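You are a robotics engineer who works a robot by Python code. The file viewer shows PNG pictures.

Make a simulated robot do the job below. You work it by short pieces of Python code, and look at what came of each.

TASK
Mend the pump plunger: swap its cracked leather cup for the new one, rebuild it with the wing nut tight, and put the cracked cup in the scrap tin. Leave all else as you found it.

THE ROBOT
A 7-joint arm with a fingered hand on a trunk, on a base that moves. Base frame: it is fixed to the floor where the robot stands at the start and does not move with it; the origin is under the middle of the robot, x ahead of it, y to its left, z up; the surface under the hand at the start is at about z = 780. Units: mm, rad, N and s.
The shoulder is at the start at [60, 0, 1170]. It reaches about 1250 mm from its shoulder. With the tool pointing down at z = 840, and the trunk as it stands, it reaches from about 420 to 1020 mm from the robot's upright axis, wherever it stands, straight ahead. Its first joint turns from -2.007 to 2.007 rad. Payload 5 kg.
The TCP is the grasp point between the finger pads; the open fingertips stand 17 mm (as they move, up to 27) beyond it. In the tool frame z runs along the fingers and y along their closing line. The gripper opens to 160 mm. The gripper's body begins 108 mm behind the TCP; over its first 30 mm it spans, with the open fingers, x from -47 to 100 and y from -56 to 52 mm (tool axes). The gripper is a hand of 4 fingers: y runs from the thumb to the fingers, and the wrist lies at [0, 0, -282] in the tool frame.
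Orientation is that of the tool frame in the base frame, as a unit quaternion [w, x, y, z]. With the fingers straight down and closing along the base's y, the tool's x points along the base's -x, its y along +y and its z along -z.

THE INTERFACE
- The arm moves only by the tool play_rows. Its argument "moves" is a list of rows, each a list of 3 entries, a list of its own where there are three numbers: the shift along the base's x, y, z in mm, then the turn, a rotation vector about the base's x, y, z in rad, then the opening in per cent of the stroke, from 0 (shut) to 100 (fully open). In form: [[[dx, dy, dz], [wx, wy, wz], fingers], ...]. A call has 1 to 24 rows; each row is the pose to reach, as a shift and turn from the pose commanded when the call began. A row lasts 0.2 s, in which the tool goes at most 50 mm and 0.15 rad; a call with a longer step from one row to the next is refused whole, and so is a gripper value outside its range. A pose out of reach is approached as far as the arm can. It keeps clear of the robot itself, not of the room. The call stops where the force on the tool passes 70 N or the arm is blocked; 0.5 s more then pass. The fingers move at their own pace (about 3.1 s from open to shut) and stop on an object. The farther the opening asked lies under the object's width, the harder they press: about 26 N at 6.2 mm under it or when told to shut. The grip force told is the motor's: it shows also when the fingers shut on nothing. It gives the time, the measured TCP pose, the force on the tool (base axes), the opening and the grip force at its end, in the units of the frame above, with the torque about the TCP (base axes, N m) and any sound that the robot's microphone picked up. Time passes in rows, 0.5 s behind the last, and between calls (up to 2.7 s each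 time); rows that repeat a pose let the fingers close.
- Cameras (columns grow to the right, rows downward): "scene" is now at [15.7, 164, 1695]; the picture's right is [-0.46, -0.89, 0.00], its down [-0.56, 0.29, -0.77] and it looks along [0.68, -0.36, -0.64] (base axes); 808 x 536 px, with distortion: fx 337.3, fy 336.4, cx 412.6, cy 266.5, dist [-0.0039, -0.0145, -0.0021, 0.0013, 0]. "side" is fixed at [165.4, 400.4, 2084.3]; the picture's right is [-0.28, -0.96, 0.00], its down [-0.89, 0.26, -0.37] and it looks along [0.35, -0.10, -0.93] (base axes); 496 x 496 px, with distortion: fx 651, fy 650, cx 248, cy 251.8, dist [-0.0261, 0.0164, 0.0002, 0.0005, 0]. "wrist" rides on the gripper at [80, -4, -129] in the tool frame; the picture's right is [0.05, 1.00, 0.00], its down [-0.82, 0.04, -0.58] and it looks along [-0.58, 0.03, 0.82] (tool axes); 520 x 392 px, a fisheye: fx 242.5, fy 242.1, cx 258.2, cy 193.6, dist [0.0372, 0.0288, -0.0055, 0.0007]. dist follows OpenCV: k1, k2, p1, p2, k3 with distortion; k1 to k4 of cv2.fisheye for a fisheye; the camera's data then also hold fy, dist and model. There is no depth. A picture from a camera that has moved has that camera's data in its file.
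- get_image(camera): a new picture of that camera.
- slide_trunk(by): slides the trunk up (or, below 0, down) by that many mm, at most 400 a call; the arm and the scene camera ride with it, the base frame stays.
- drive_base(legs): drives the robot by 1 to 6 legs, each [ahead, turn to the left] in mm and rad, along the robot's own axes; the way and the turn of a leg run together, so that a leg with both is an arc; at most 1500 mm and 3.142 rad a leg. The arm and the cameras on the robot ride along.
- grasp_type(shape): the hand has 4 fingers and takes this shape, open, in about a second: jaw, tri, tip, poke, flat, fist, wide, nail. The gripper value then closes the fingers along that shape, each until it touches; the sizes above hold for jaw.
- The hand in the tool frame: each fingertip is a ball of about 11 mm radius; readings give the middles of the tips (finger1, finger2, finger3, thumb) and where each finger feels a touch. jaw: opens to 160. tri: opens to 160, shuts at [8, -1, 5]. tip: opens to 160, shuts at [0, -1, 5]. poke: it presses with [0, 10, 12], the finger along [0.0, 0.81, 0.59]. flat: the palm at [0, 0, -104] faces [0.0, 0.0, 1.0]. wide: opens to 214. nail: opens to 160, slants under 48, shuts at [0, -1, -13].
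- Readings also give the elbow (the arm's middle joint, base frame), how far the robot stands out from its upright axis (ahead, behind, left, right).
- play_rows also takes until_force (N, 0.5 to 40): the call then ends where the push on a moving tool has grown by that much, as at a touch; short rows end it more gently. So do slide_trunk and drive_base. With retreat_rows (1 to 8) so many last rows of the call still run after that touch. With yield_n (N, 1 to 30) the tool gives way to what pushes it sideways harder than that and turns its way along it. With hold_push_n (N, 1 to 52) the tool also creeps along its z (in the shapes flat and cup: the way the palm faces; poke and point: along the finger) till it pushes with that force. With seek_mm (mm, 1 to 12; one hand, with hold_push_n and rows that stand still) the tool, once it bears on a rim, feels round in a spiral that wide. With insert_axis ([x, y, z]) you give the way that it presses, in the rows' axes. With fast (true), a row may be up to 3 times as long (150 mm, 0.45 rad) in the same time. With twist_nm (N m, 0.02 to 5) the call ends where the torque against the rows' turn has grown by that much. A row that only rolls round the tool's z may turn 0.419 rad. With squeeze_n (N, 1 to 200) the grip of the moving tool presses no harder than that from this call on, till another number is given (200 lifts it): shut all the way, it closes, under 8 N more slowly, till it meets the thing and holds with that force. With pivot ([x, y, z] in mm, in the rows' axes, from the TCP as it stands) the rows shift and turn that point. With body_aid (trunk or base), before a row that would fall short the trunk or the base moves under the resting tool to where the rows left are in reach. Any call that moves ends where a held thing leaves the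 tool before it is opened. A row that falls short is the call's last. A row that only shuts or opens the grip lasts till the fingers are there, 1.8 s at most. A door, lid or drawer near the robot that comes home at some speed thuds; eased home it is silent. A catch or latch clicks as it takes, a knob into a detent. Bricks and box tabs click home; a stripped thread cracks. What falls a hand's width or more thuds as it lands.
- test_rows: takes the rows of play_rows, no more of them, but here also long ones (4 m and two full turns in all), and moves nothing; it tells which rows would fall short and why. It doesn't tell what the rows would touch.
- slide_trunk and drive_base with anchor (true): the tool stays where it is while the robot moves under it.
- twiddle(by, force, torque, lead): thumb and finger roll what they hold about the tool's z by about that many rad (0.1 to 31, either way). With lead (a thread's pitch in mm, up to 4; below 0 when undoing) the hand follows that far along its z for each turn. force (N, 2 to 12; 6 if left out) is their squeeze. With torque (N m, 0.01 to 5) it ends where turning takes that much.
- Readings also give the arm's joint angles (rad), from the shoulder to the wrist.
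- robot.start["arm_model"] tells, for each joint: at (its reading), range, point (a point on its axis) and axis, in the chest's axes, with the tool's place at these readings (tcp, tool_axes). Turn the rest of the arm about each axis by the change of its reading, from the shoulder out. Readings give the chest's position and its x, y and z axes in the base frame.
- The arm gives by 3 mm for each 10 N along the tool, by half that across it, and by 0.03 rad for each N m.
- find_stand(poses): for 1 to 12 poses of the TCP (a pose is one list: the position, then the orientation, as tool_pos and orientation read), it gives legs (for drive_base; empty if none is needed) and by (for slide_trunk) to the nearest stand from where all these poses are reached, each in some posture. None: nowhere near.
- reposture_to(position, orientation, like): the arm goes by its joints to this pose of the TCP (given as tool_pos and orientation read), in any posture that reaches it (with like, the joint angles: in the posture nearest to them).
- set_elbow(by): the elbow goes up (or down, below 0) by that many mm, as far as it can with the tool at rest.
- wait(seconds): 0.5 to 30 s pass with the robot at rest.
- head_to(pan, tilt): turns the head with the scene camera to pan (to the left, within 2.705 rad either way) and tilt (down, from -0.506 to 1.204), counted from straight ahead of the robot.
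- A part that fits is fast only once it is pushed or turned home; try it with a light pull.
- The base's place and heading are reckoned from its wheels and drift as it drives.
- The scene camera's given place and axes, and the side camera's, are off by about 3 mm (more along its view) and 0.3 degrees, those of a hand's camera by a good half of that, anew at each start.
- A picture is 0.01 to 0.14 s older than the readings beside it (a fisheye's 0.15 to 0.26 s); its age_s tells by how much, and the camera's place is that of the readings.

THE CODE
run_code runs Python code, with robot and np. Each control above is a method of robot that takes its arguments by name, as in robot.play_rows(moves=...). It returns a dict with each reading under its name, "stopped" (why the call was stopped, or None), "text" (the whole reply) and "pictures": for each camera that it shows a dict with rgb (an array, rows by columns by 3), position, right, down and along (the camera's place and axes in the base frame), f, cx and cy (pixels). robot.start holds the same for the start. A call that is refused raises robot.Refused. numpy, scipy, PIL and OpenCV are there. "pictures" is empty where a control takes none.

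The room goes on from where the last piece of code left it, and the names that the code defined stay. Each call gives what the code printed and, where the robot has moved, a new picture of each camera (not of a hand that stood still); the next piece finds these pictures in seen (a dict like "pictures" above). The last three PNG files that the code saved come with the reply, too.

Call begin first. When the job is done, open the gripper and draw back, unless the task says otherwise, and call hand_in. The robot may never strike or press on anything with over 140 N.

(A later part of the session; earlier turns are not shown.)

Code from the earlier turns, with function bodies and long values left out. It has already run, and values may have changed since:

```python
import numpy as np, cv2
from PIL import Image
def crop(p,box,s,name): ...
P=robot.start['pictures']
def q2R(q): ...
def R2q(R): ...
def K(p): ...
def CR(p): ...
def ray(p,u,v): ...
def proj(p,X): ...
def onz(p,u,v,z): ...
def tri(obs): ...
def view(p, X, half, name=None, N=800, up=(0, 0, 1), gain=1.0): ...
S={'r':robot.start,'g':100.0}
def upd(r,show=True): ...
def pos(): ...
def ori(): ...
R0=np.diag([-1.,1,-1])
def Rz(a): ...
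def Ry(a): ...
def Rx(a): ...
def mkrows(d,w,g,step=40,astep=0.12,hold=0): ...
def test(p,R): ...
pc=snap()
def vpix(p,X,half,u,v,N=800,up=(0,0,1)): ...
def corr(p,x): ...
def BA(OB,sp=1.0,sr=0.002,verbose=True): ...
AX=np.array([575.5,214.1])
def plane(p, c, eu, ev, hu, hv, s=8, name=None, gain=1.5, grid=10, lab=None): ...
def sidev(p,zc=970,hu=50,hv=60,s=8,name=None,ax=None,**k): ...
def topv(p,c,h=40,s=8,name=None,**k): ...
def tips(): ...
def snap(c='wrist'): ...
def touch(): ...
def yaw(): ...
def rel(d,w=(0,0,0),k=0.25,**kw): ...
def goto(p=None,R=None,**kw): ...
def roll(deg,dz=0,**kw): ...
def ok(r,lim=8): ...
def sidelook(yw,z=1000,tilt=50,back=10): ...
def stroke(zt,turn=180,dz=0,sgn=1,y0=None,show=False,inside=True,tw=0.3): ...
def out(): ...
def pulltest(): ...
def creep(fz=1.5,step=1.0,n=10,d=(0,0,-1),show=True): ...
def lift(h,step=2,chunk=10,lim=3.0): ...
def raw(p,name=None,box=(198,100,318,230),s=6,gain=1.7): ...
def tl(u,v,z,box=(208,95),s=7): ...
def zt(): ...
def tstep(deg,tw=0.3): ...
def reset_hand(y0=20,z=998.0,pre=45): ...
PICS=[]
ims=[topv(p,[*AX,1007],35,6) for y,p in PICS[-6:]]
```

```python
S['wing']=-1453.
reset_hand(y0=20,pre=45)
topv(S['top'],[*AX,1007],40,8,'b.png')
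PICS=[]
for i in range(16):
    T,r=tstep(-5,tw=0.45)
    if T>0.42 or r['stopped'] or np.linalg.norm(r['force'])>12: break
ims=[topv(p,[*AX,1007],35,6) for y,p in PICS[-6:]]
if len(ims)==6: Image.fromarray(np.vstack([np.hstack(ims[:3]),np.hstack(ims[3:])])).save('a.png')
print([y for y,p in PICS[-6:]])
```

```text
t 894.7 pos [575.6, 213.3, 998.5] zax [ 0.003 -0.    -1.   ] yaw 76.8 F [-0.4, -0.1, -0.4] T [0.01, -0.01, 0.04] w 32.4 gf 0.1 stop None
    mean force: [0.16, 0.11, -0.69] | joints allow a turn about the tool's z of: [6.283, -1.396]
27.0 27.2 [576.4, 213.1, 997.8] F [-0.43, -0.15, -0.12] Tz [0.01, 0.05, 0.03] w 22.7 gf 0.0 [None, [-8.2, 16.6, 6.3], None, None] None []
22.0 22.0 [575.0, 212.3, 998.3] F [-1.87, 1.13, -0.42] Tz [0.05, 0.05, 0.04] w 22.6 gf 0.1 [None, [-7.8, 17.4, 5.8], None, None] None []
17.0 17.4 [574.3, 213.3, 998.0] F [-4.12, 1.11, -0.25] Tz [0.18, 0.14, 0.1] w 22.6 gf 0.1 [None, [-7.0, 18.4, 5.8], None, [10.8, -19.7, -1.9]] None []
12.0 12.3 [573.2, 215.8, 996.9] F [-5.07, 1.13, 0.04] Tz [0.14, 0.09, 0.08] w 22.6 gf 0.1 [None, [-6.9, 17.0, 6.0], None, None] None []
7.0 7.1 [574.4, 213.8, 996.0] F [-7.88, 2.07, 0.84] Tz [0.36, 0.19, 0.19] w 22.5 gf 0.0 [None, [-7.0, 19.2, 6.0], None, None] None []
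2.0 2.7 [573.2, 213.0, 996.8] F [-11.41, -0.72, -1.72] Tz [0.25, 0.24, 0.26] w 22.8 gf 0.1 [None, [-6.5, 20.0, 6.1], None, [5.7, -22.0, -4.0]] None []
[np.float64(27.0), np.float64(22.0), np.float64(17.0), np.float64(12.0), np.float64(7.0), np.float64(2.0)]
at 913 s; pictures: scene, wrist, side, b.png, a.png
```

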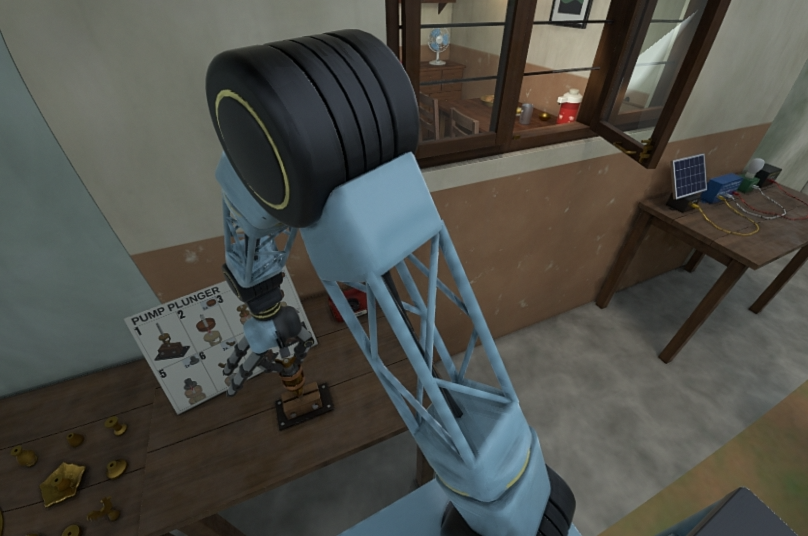

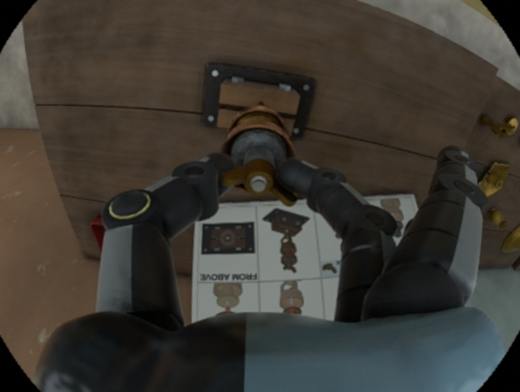

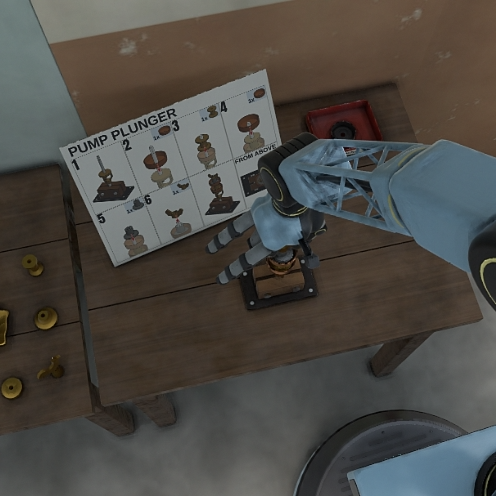

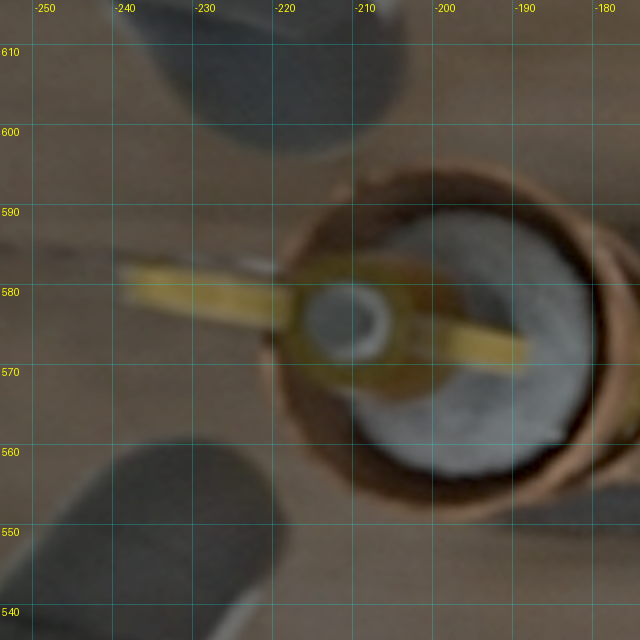

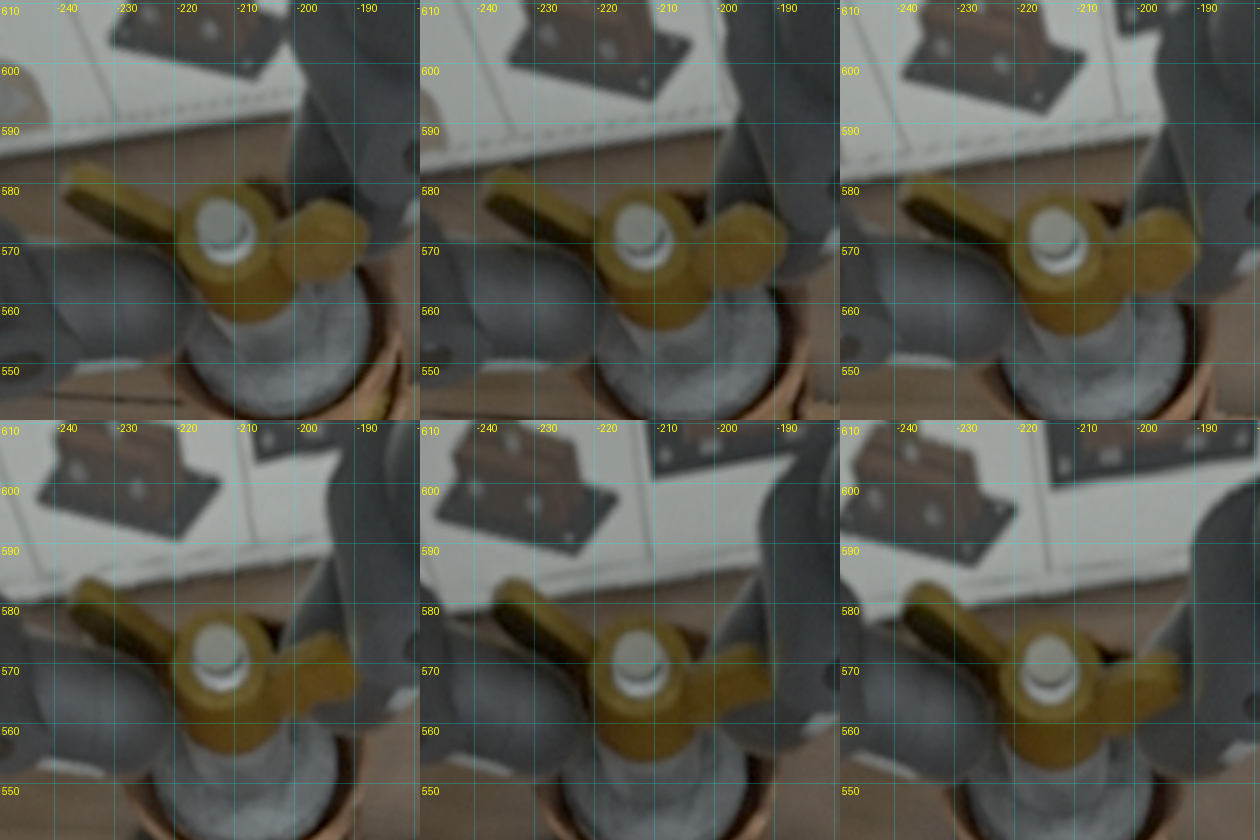

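```python
ok(roll(25,hold=2,astep=0.07)); S['yaw']+=25
ok(roll(25,hold=2,astep=0.1,show=False)); S['yaw']+=25
ok(goto([*AX,1035],Rz(S['yaw'])@R0,step=8,hold=2,g=20))
ok(roll(77-S['yaw'],hold=2,show=False)); S['yaw']=77.
ok(goto([*AX,1030],Rz(77)@R0,step=8,hold=2)); pw=snap()
Image.fromarray(np.hstack([topv(S['top'],[*AX,1007],40,8),topv(pw,[*AX,1007],40,8)])).save('a.png')
print(S['r']['joint angles'],S['r']['elbow'])
```

```text
t 915.0 pos [575.2, 212.6, 998.6] zax [ 0.004 -0.001 -1.   ] yaw 26.9 F [-4.1, 1.2, 6.9] T [0.01, 0.15, 0.04] w 20.4 gf 1.6 stop None
    mean force: [-2.35, 1.19, 5.32] | joints allow a turn about the tool's z of: [5.585, -2.269]
Traceback (most recent call last):
  File "code55", line 2, in <module>
    ok(roll(25,hold=2,astep=0.07)); S['yaw']+=25
    ~~^^^^^^^^^^^^^^^^^^^^^^^^^^^^
  File "code16", line 23, in ok
    if r['stopped'] or np.linalg.norm(r['force'])>lim: raise RuntimeError('check '+str(r['stopped'])+str(r['force']))
                                                       ^^^^^^^^^^^^^^^^^^^^^^^^^^^^^^^^^^^^^^^^^^^^^^^^^^^^^^^^^^^^^^
RuntimeError: check None[-4.1, 1.2, 6.9]
at 915 s; pictures: scene, wrist, side
```

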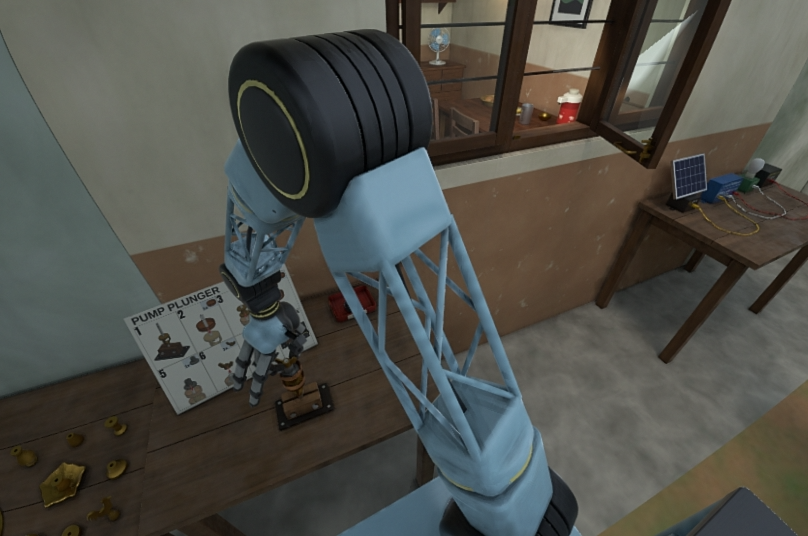

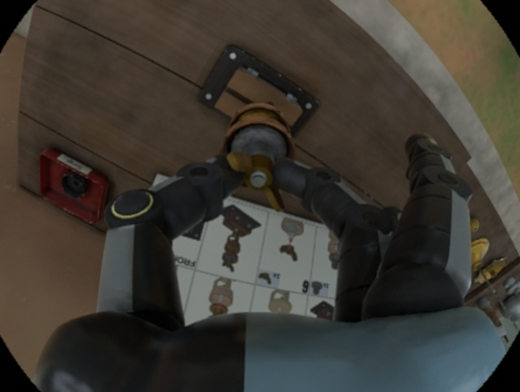

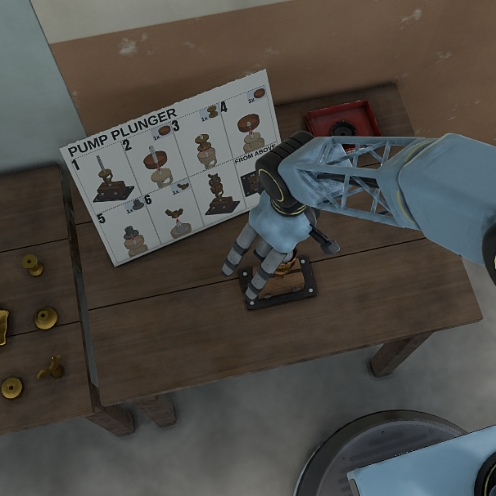

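```python
S['yaw']+=25
pw0=snap()
r=rel([0,0,0],g=22,hold=3)
pw1=snap()
Image.fromarray(np.hstack([topv(pw0,[*AX,1007],40,8),topv(pw1,[*AX,1007],40,8)])).save('a.png')
print(tips(),S['c'],S['yaw'])
```

```text
t 916.6 pos [574.8, 213.0, 998.2] zax [ 0.004 -0.001 -1.   ] yaw 26.9 F [-0.2, 0.4, -1.0] T [0.02, 0.03, 0.01] w 36.1 gf 0.1 stop None
    mean force: [-0.16, 0.07, -0.01] | joints allow a turn about the tool's z of: [5.585, -2.269]
[[ 29.4 123.1 -12.9]
 [ -0.5  27.5   6. ]
 [-29.8 116.   -8.2]
 [ -0.2 -30.4   4. ]] [575.19375 213.85    997.96875] 27.0
at 917 s; pictures: scene, wrist, side, a.png
```

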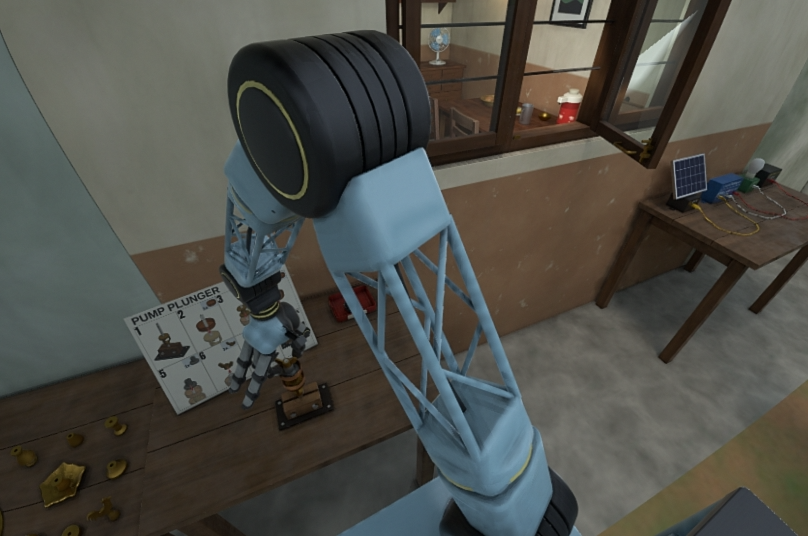

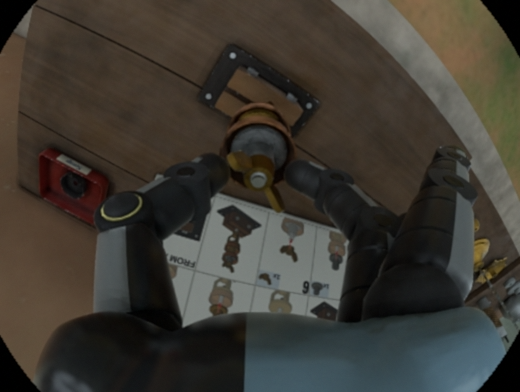

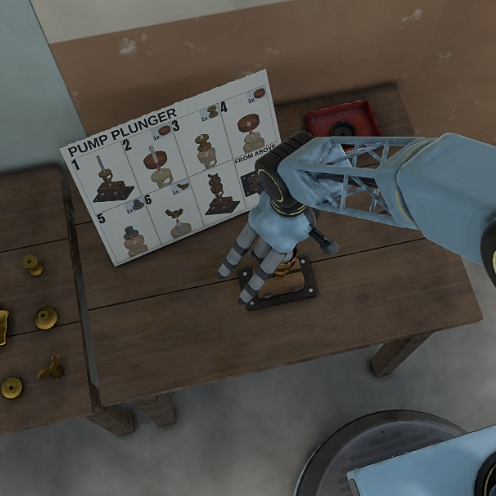

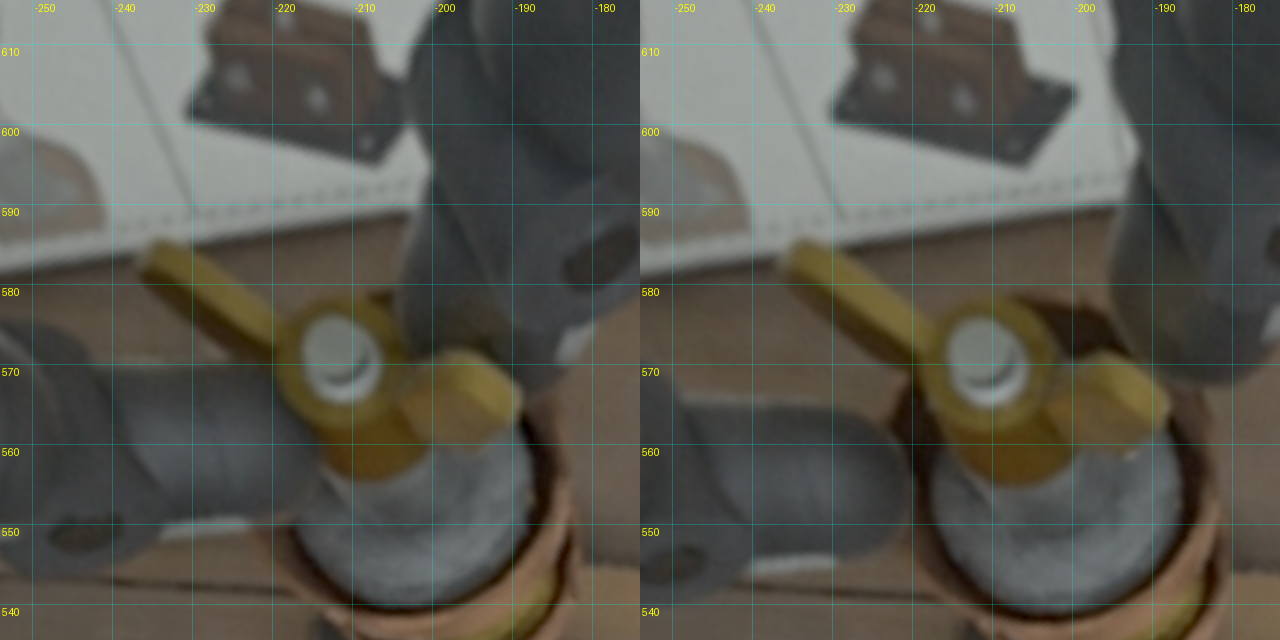

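```python
S['wing']=-1461.6
ok(roll(30,hold=1,show=False,twist_nm=0.2)); S['yaw']+=30
ok(goto([*AX,1035],Rz(S['yaw'])@R0,step=8,hold=1,until_force=5,show=False))
ys=-111.6
ok(roll(ys-S['yaw'],hold=1,show=False)); S['yaw']=ys
ok(goto([*AX,1030],Rz(ys)@R0,step=8,hold=2,g=20,show=False)); S['top']=snap()
ok(goto([*AX,1000.5],Rz(ys)@R0,step=8,hold=2,until_force=5))
rel([0,0,0],g=14.5,hold=1,show=False)
ok(roll(-45,hold=1,twist_nm=0.2,show=False)); S['yaw']-=45
PICS=[]
for i in range(14):
    T,r=tstep(-5,tw=0.45)
    if T>0.42 or r['stopped'] or np.linalg.norm(r['force'])>12: break
ims=[topv(p,[*AX,1007],35,6) for y,p in PICS[-6:]]
if len(ims)==6: Image.fromarray(np.vstack([np.hstack(ims[:3]),np.hstack(ims[3:])])).save('a.png')
topv(S['top'],[*AX,1007],40,8,'b.png')
print([y for y,p in PICS[-6:]])
```

```text
t 927.4 pos [575.0, 212.4, 1000.6] zax [-0.002 -0.004 -1.   ] yaw -111.5 F [-0.3, 0.2, 0.5] T [-0.01, 0.01, 0.0] w 32.2 gf 0.0 stop None
    mean force: [-0.29, -0.29, 0.6] | joints allow a turn about the tool's z of: [3.142, -4.712]
t 930.6 pos [575.1, 213.1, 1003.0] zax [ 0.    -0.002 -1.   ] yaw -154.7 F [-0.5, 0.2, -0.3] T [0.01, -0.03, -0.03] w 24.0 gf 0.0 stop stopped in row 7: the held thing left the tool; the commanded pose is now the measured one
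    joints allow a turn about the tool's z of: [2.443, -5.585] | stopped in row 7: the held thing left the tool; the commanded pose is now the measured one
Traceback (most recent call last):
  File "code57", line 10, in <module>
    ok(roll(-45,hold=1,twist_nm=0.2,show=False)); S['yaw']-=45
    ~~^^^^^^^^^^^^^^^^^^^^^^^^^^^^^^^^^^^^^^^^^^
  File "code16", line 23, in ok
    if r['stopped'] or np.linalg.norm(r['force'])>lim: raise RuntimeError('check '+str(r['stopped'])+str(r['force']))
                                                       ^^^^^^^^^^^^^^^^^^^^^^^^^^^^^^^^^^^^^^^^^^^^^^^^^^^^^^^^^^^^^^
RuntimeError: check stopped in row 7: the held thing left the tool; the commanded pose is now the measured one[-0.5, 0.2, -0.3]
at 931 s; pictures: scene, wrist, side
```

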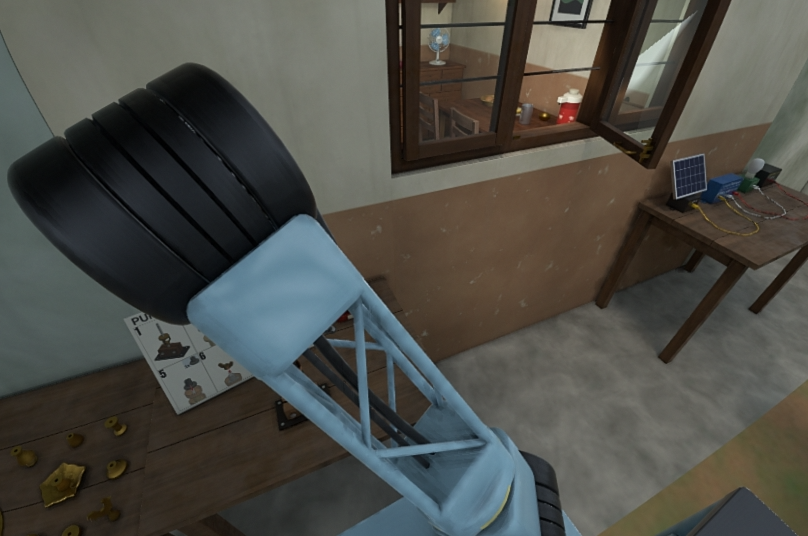

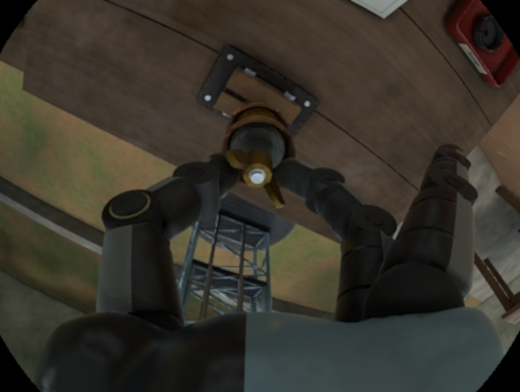

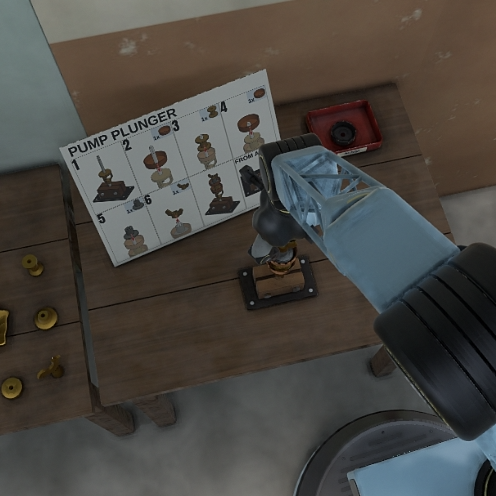

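```python
S['yaw']=-154.7
rel([0,0,0],g=20,hold=1,show=False)
ok(roll(15,hold=2,show=False)); S['yaw']+=15
ok(goto([*AX,1008],Rz(S['yaw'])@R0,step=4,hold=2,k=0.5))
ok(goto([*AX,1000.3],Rz(S['yaw'])@R0,step=4,hold=2))
rel([0,0,0],g=15.5,hold=2)
ok(roll(-15,hold=1,twist_nm=0.2,show=False)); S['yaw']-=15
PICS=[]
for i in range(14):
    T,r=tstep(-5,tw=0.45)
    if T>0.42 or r['stopped'] or np.linalg.norm(r['force'])>12: break
ims=[topv(p,[*AX,1007],35,6) for y,p in PICS[-6:]]
if len(ims)==6: Image.fromarray(np.vstack([np.hstack(ims[:3]),np.hstack(ims[3:])])).save('a.png')
topv(S['top'],[*AX,1007],40,8,'b.png')
print([y for y,p in PICS[-6:]])
```

```text
t 933.2 pos [575.7, 214.7, 1008.5] zax [ 0.002 -0.006 -1.   ] yaw -139.5 F [0.3, 0.2, -0.2] T [-0.04, 0.0, 0.04] w 33.7 gf 0.0 stop None
    mean force: [-0.31, 0.21, 0.05] | joints allow a turn about the tool's z of: [2.793, -5.236]
t 934.4 pos [575.0, 214.1, 1000.3] zax [ 0.004  0.006 -1.   ] yaw -139.5 F [-0.5, 0.6, -0.4] T [0.0, 0.01, -0.02] w 33.7 gf 0.0 stop None
    mean force: [0.08, 0.21, -0.17] | joints allow a turn about the tool's z of: [2.793, -5.236]
t 935.9 pos [574.9, 214.4, 1000.4] zax [ 0.004  0.006 -1.   ] yaw -139.5 F [0.0, 0.3, 0.7] T [0.01, 0.0, -0.01] w 25.5 gf 0.1 stop None
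    mean force: [0.09, -0.47, -0.01] | joints allow a turn about the tool's z of: [2.793, -5.236]
-159.7 -159.7 [574.4, 214.1, 1000.1] F [0.06, 0.0, -0.11] Tz [-0.03, 0.0, -0.01] w 23.9 gf 0.2 None None []
-164.7 -164.5 [576.6, 214.6, 1000.1] F [-0.79, 0.45, -0.5] Tz [0.0, -0.01, 0.01] w 25.4 gf 0.1 [None, None, None, [9.6, -17.7, 4.1]] None []
-169.7 -169.4 [576.2, 214.8, 999.8] F [0.34, 0.15, 0.24] Tz [0.04, 0.03, 0.02] w 25.4 gf 0.0 None None []
-174.7 -174.5 [576.2, 214.1, 999.6] F [1.51, -1.06, 0.4] Tz [0.0, 0.04, 0.04] w 26.0 gf 0.0 [None, [-8.4, 19.2, 6.5], None, None] None []
-179.7 -179.2 [576.6, 213.7, 999.6] F [3.96, -1.58, 0.28] Tz [0.08, 0.11, 0.11] w 25.9 gf 0.0 [None, [-7.8, 19.6, 6.2], None, None] None []
-184.7 175.9 [576.5, 213.8, 999.9] F [5.86, -3.27, -0.18] Tz [0.34, 0.17, 0.22] w 24.3 gf 0.0 [None, [-7.0, 20.0, 5.9], None, None] None []
-189.7 170.9 [578.2, 213.3, 998.7] F [10.22, -1.39, -0.22] Tz [0.35, 0.35, 0.29] w 26.7 gf 8.9 [None, [-7.2, 20.7, 5.3], None, [3.1, -23.3, -1.8]] None []
-194.7 166.1 [580.6, 214.8, 999.8] F [15.29, -2.04, -0.01] Tz [0.44, 0.47, 0.44] w 26.8 gf 8.7 [None, [-7.0, 22.4, 6.6], None, [-1.2, -24.4, -3.7]] None []
[-169.7, -174.7, -179.7, -184.7, -189.7, -194.7]
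at 957 s; pictures: scene, wrist, side, a.png, b.png
```

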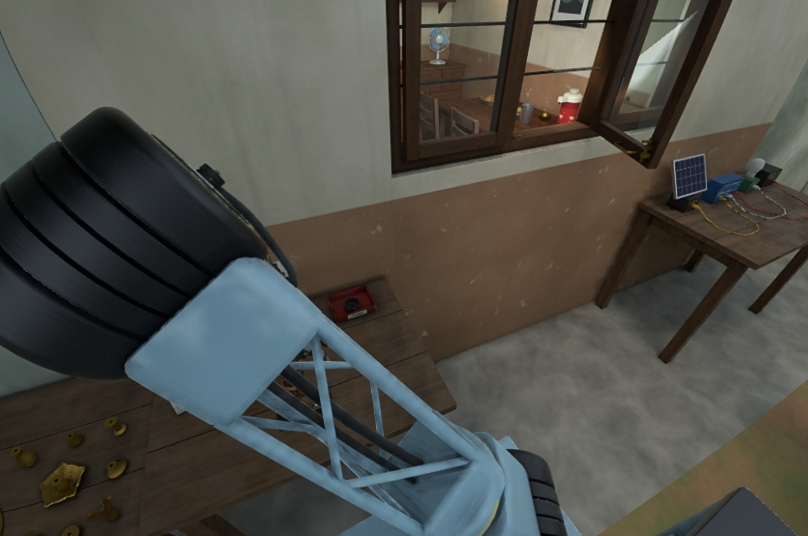

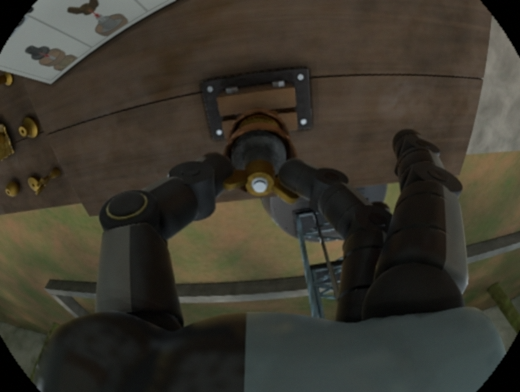

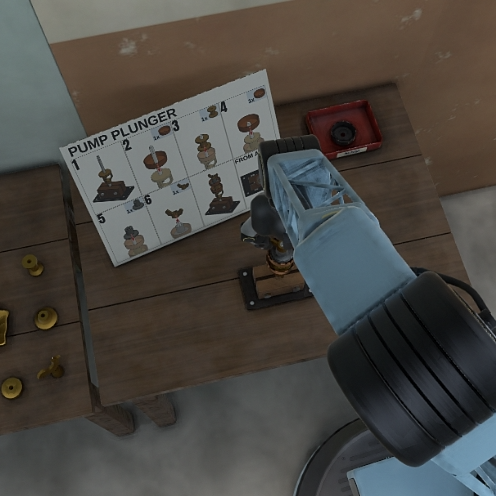

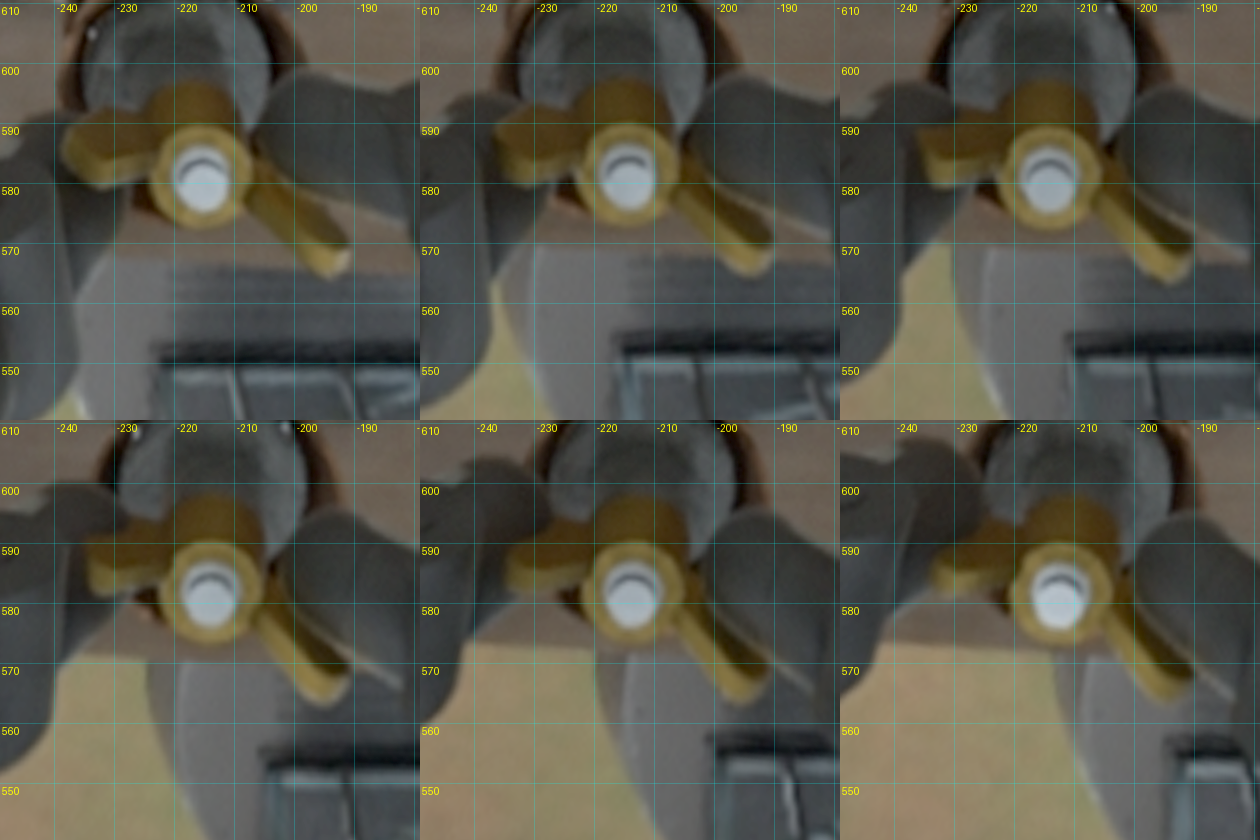

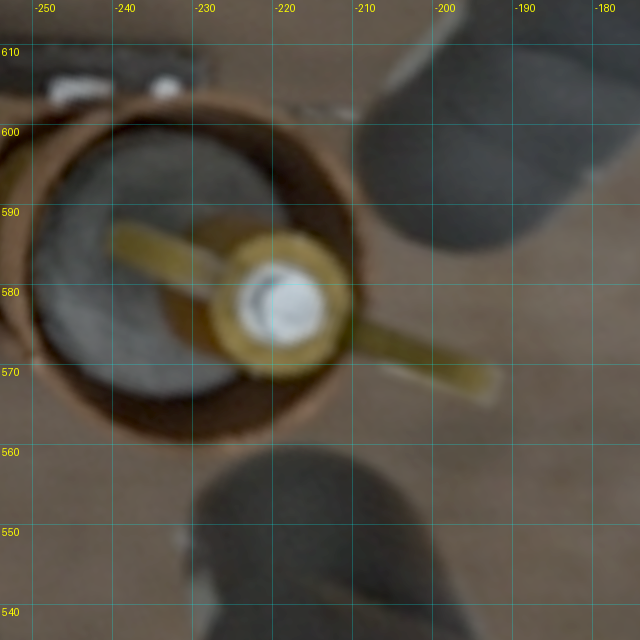

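```python
r=rel([0,0,0],g=48,hold=3)
pz0=snap()
ok(r)
ok(goto([*AX,1035],Rz(S['yaw'])@R0,step=6,hold=2,until_force=5))
ok(roll(-115-S['yaw'],hold=2,show=False)); S['yaw']=-115.
ok(goto([*AX,1030],Rz(-115)@R0,step=6,hold=2)); pz1=snap()
Image.fromarray(np.hstack([topv(S['top'],[*AX,1007],40,8),topv(pz1,[*AX,1007],40,8)])).save('a.png')
p13=sidelook(-25,z=975)
Image.fromarray(np.hstack([sidev(pc,945,45,80,6,grid=10),sidev(p13,945,45,80,6,grid=10)])).save('b.png')
```

```text
t 959.1 pos [581.2, 214.1, 1002.1] zax [ 0.008 -0.015 -1.   ] yaw 166.7 F [-0.2, -0.4, -0.3] T [-0.02, 0.0, 0.0] w 76.9 gf 0.0 stop None
    mean force: [1.23, 0.51, -1.22] | joints allow a turn about the tool's z of: [1.745, -6.109]
t 961.0 pos [575.2, 214.6, 1034.1] zax [ 0.004 -0.001 -1.   ] yaw 165.2 F [-0.7, 0.0, -0.1] T [0.0, -0.01, -0.02] w 76.9 gf 0.1 stop None
    mean force: [0.23, -0.3, 0.12] | joints allow a turn about the tool's z of: [1.745, -6.283]
t 964.2 pos [576.0, 215.7, 1029.8] zax [-0.002 -0.001 -1.   ] yaw -114.9 F [-0.8, -0.4, -0.4] T [-0.04, -0.01, -0.02] w 76.9 gf 0.0 stop None
    mean force: [0.36, -0.45, -0.03] | joints allow a turn about the tool's z of: [3.142, -4.887]
t 974.1 pos [567.8, 218.4, 975.4] zax [ 0.692 -0.326 -0.645] yaw -25.1 F [0.6, -0.3, -0.4] T [-0.01, -0.02, -0.01] w 117.6 gf 0.1 stop None
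    mean force: [0.5, -0.11, -0.69] | joints allow a turn about the tool's z of: [1.745, -5.585]
t 977.9 pos [575.1, 213.7, 1059.0] zax [ 0.003  0.005 -1.   ] yaw -24.8 F [0.3, 0.2, -0.1] T [0.0, -0.02, 0.01] w 117.6 gf 0.1 stop None
    joints allow a turn about the tool's z of: [4.712, -3.316]
at 978 s; pictures: scene, wrist, side, a.png, b.png
```

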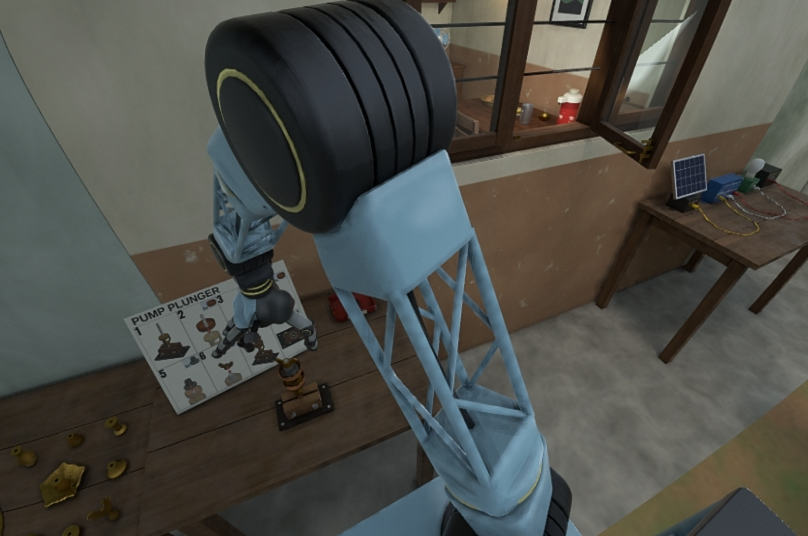

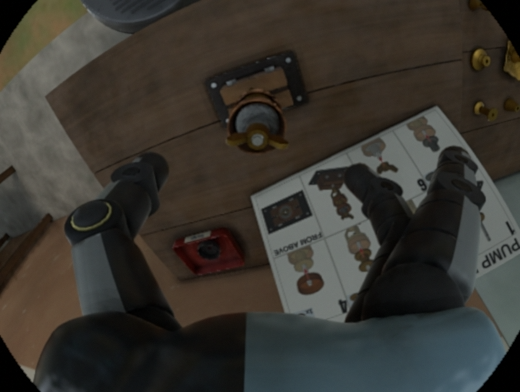

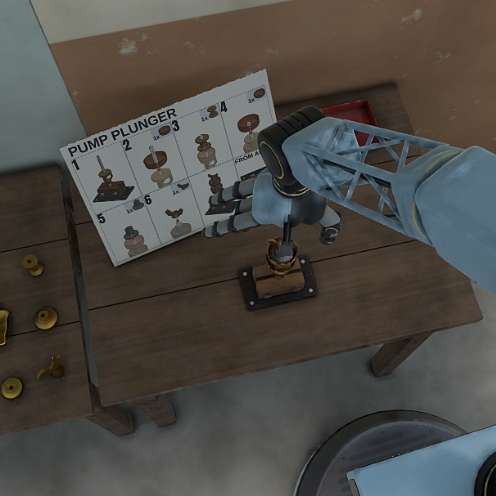

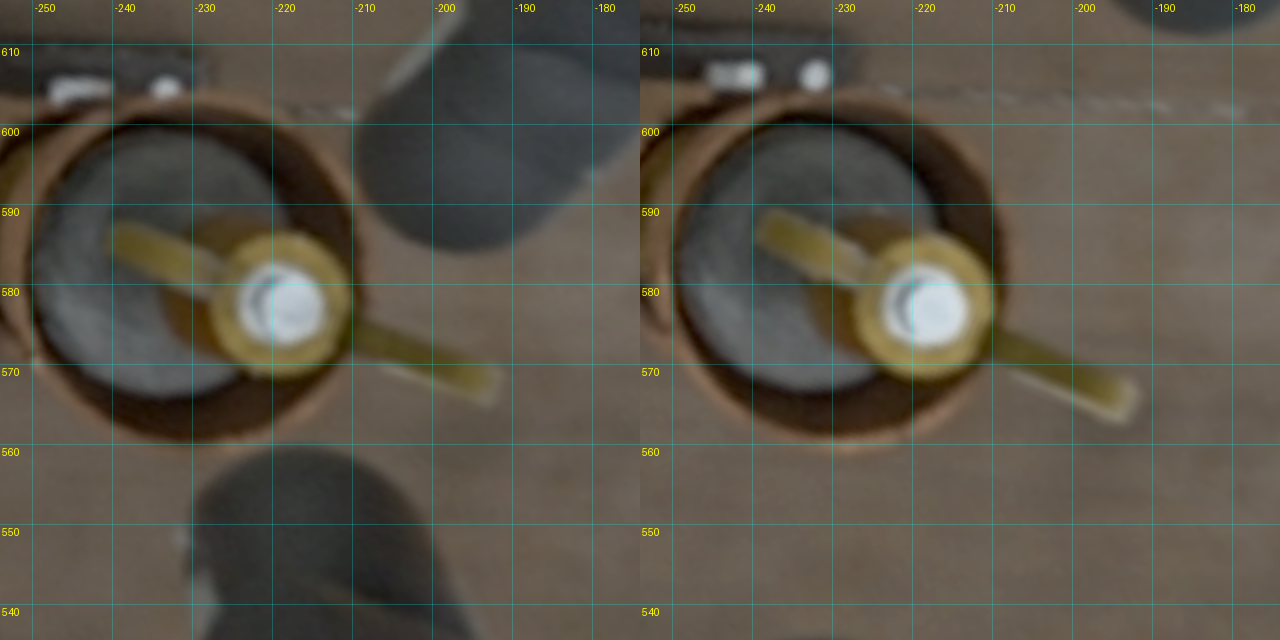

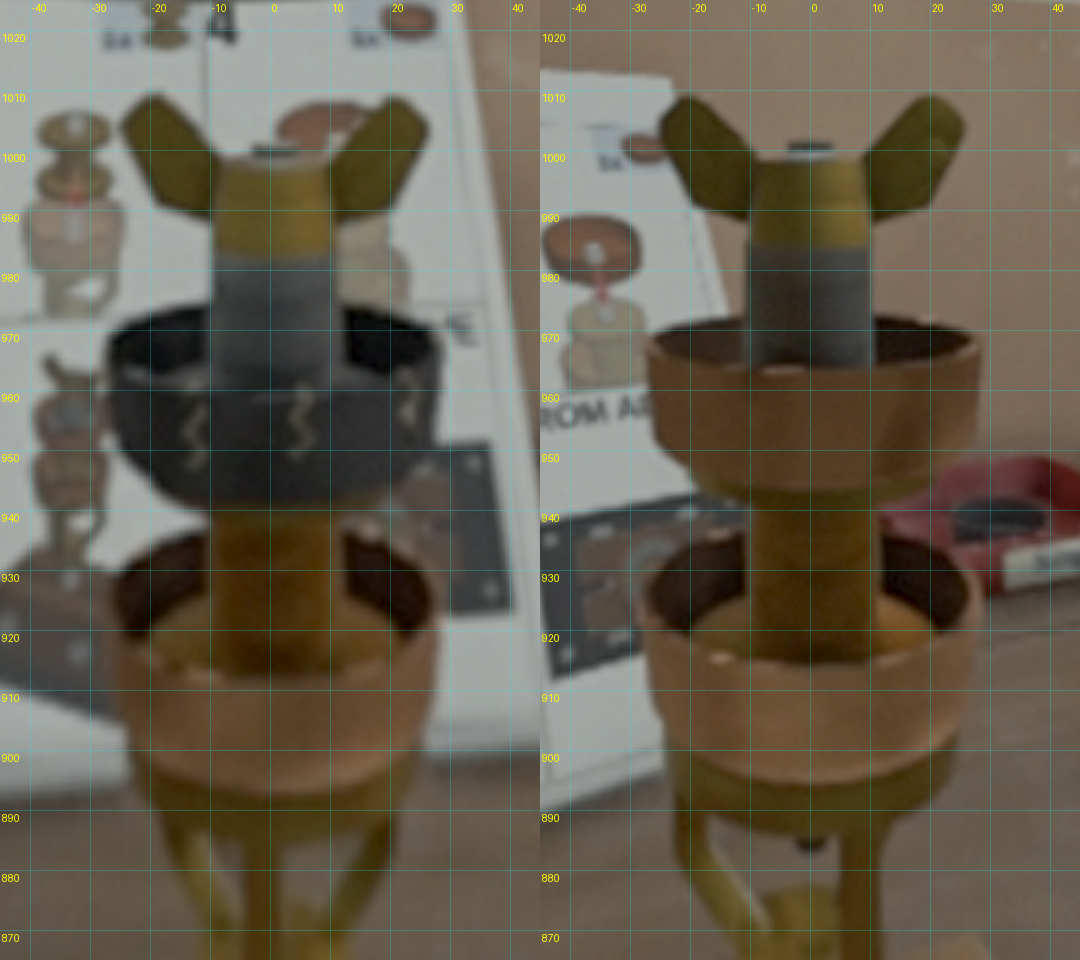

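```python
rel([0,0,0],g=100,hold=1,show=False,squeeze_n=200)
ok(goto([*AX,1150],R0,step=25,hold=1,show=False))
upd(robot.grasp_type(shape='jaw'),False)
ok(goto([640,-120,1200],R0,step=30,hold=2))
upd(robot.wait(seconds=2))
sd=snap('side'); sc=snap('scene')
a=np.hstack([P['side']['rgb'],sd['rgb']])
Image.fromarray(cv2.resize(a,None,fx=1.7,fy=1.7,interpolation=cv2.INTER_CUBIC)).save('a.png')
Image.fromarray(np.hstack([P['scene']['rgb'][250:536,0:460],sc['rgb'][250:536,0:460]])).resize((1840,572),Image.BICUBIC).save('b.png')
```

```text
t 984.7 pos [639.9, -120.9, 1202.5] zax [ 0.002 -0.    -1.   ] yaw -0.1 F [-0.2, 0.4, -0.4] T [0.02, 0.05, -0.02] w 159.6 gf 0.0 stop None
    mean force: [-0.25, -0.26, 0.16] | joints allow a turn about the tool's z of: [5.76, -1.222]
t 986.7 pos [640.0, -120.9, 1202.4] zax [ 0.002 -0.    -1.   ] yaw -0.1 F [-0.1, -0.1, -0.4] T [-0.01, 0.04, 0.01] w 159.6 gf 0.0 stop None
    mean force: [0.02, -0.09, -0.28]
at 987 s; pictures: scene, wrist, side, a.png, b.png
```

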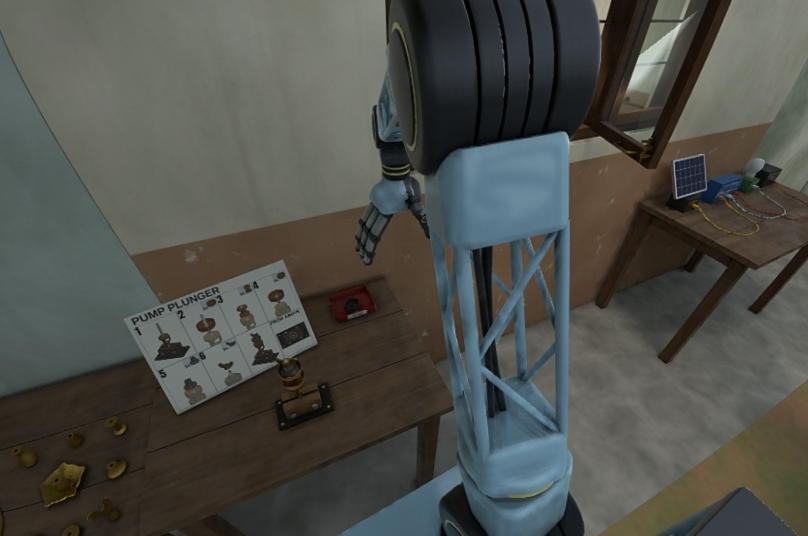

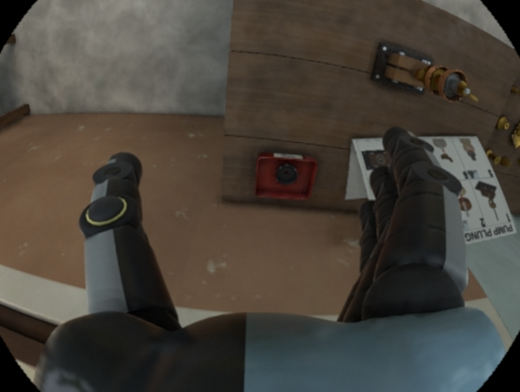

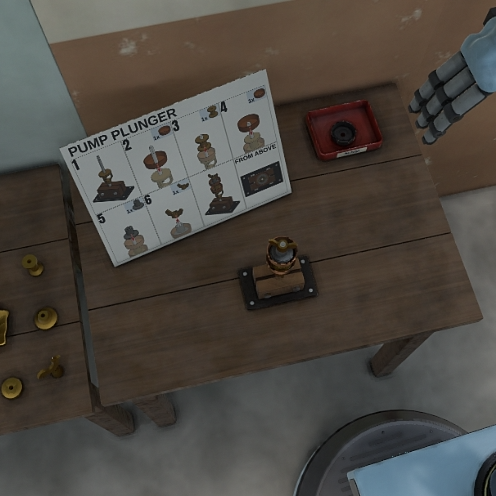

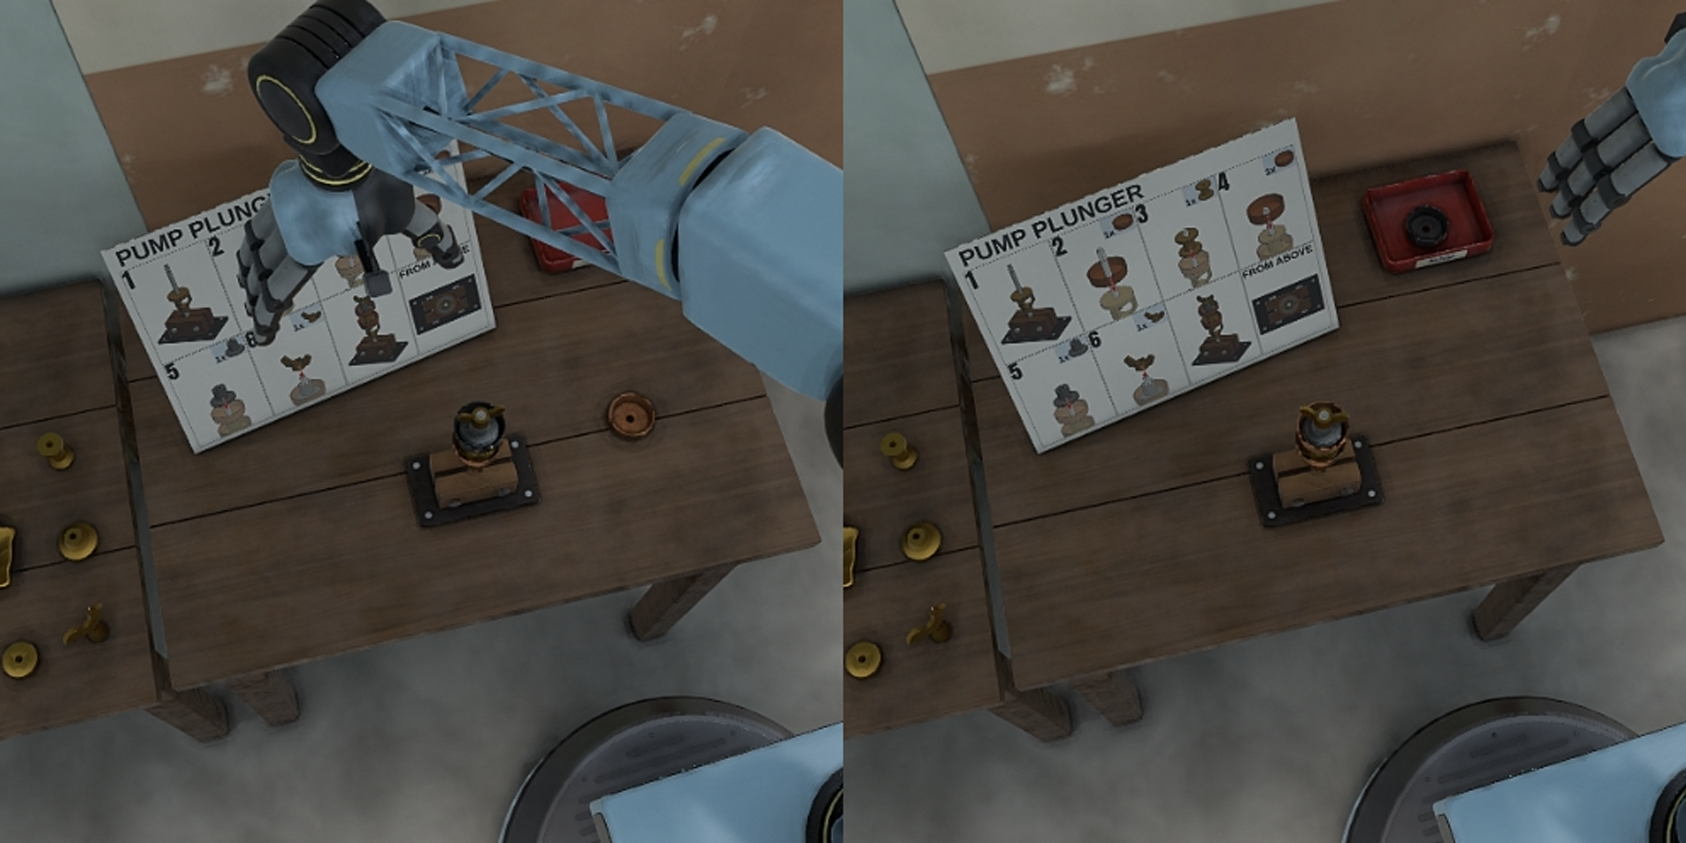

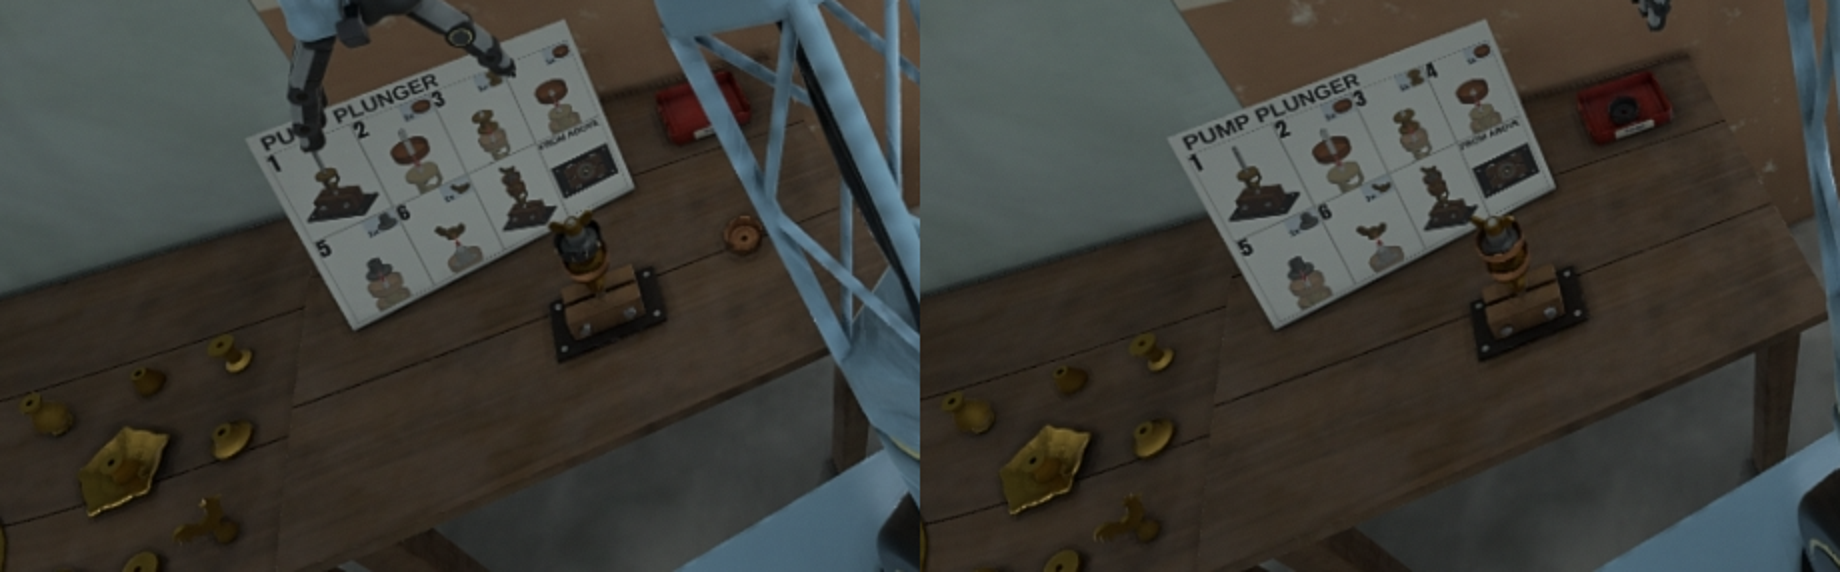

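Request:
hand_in()

```text
Handed in.
```

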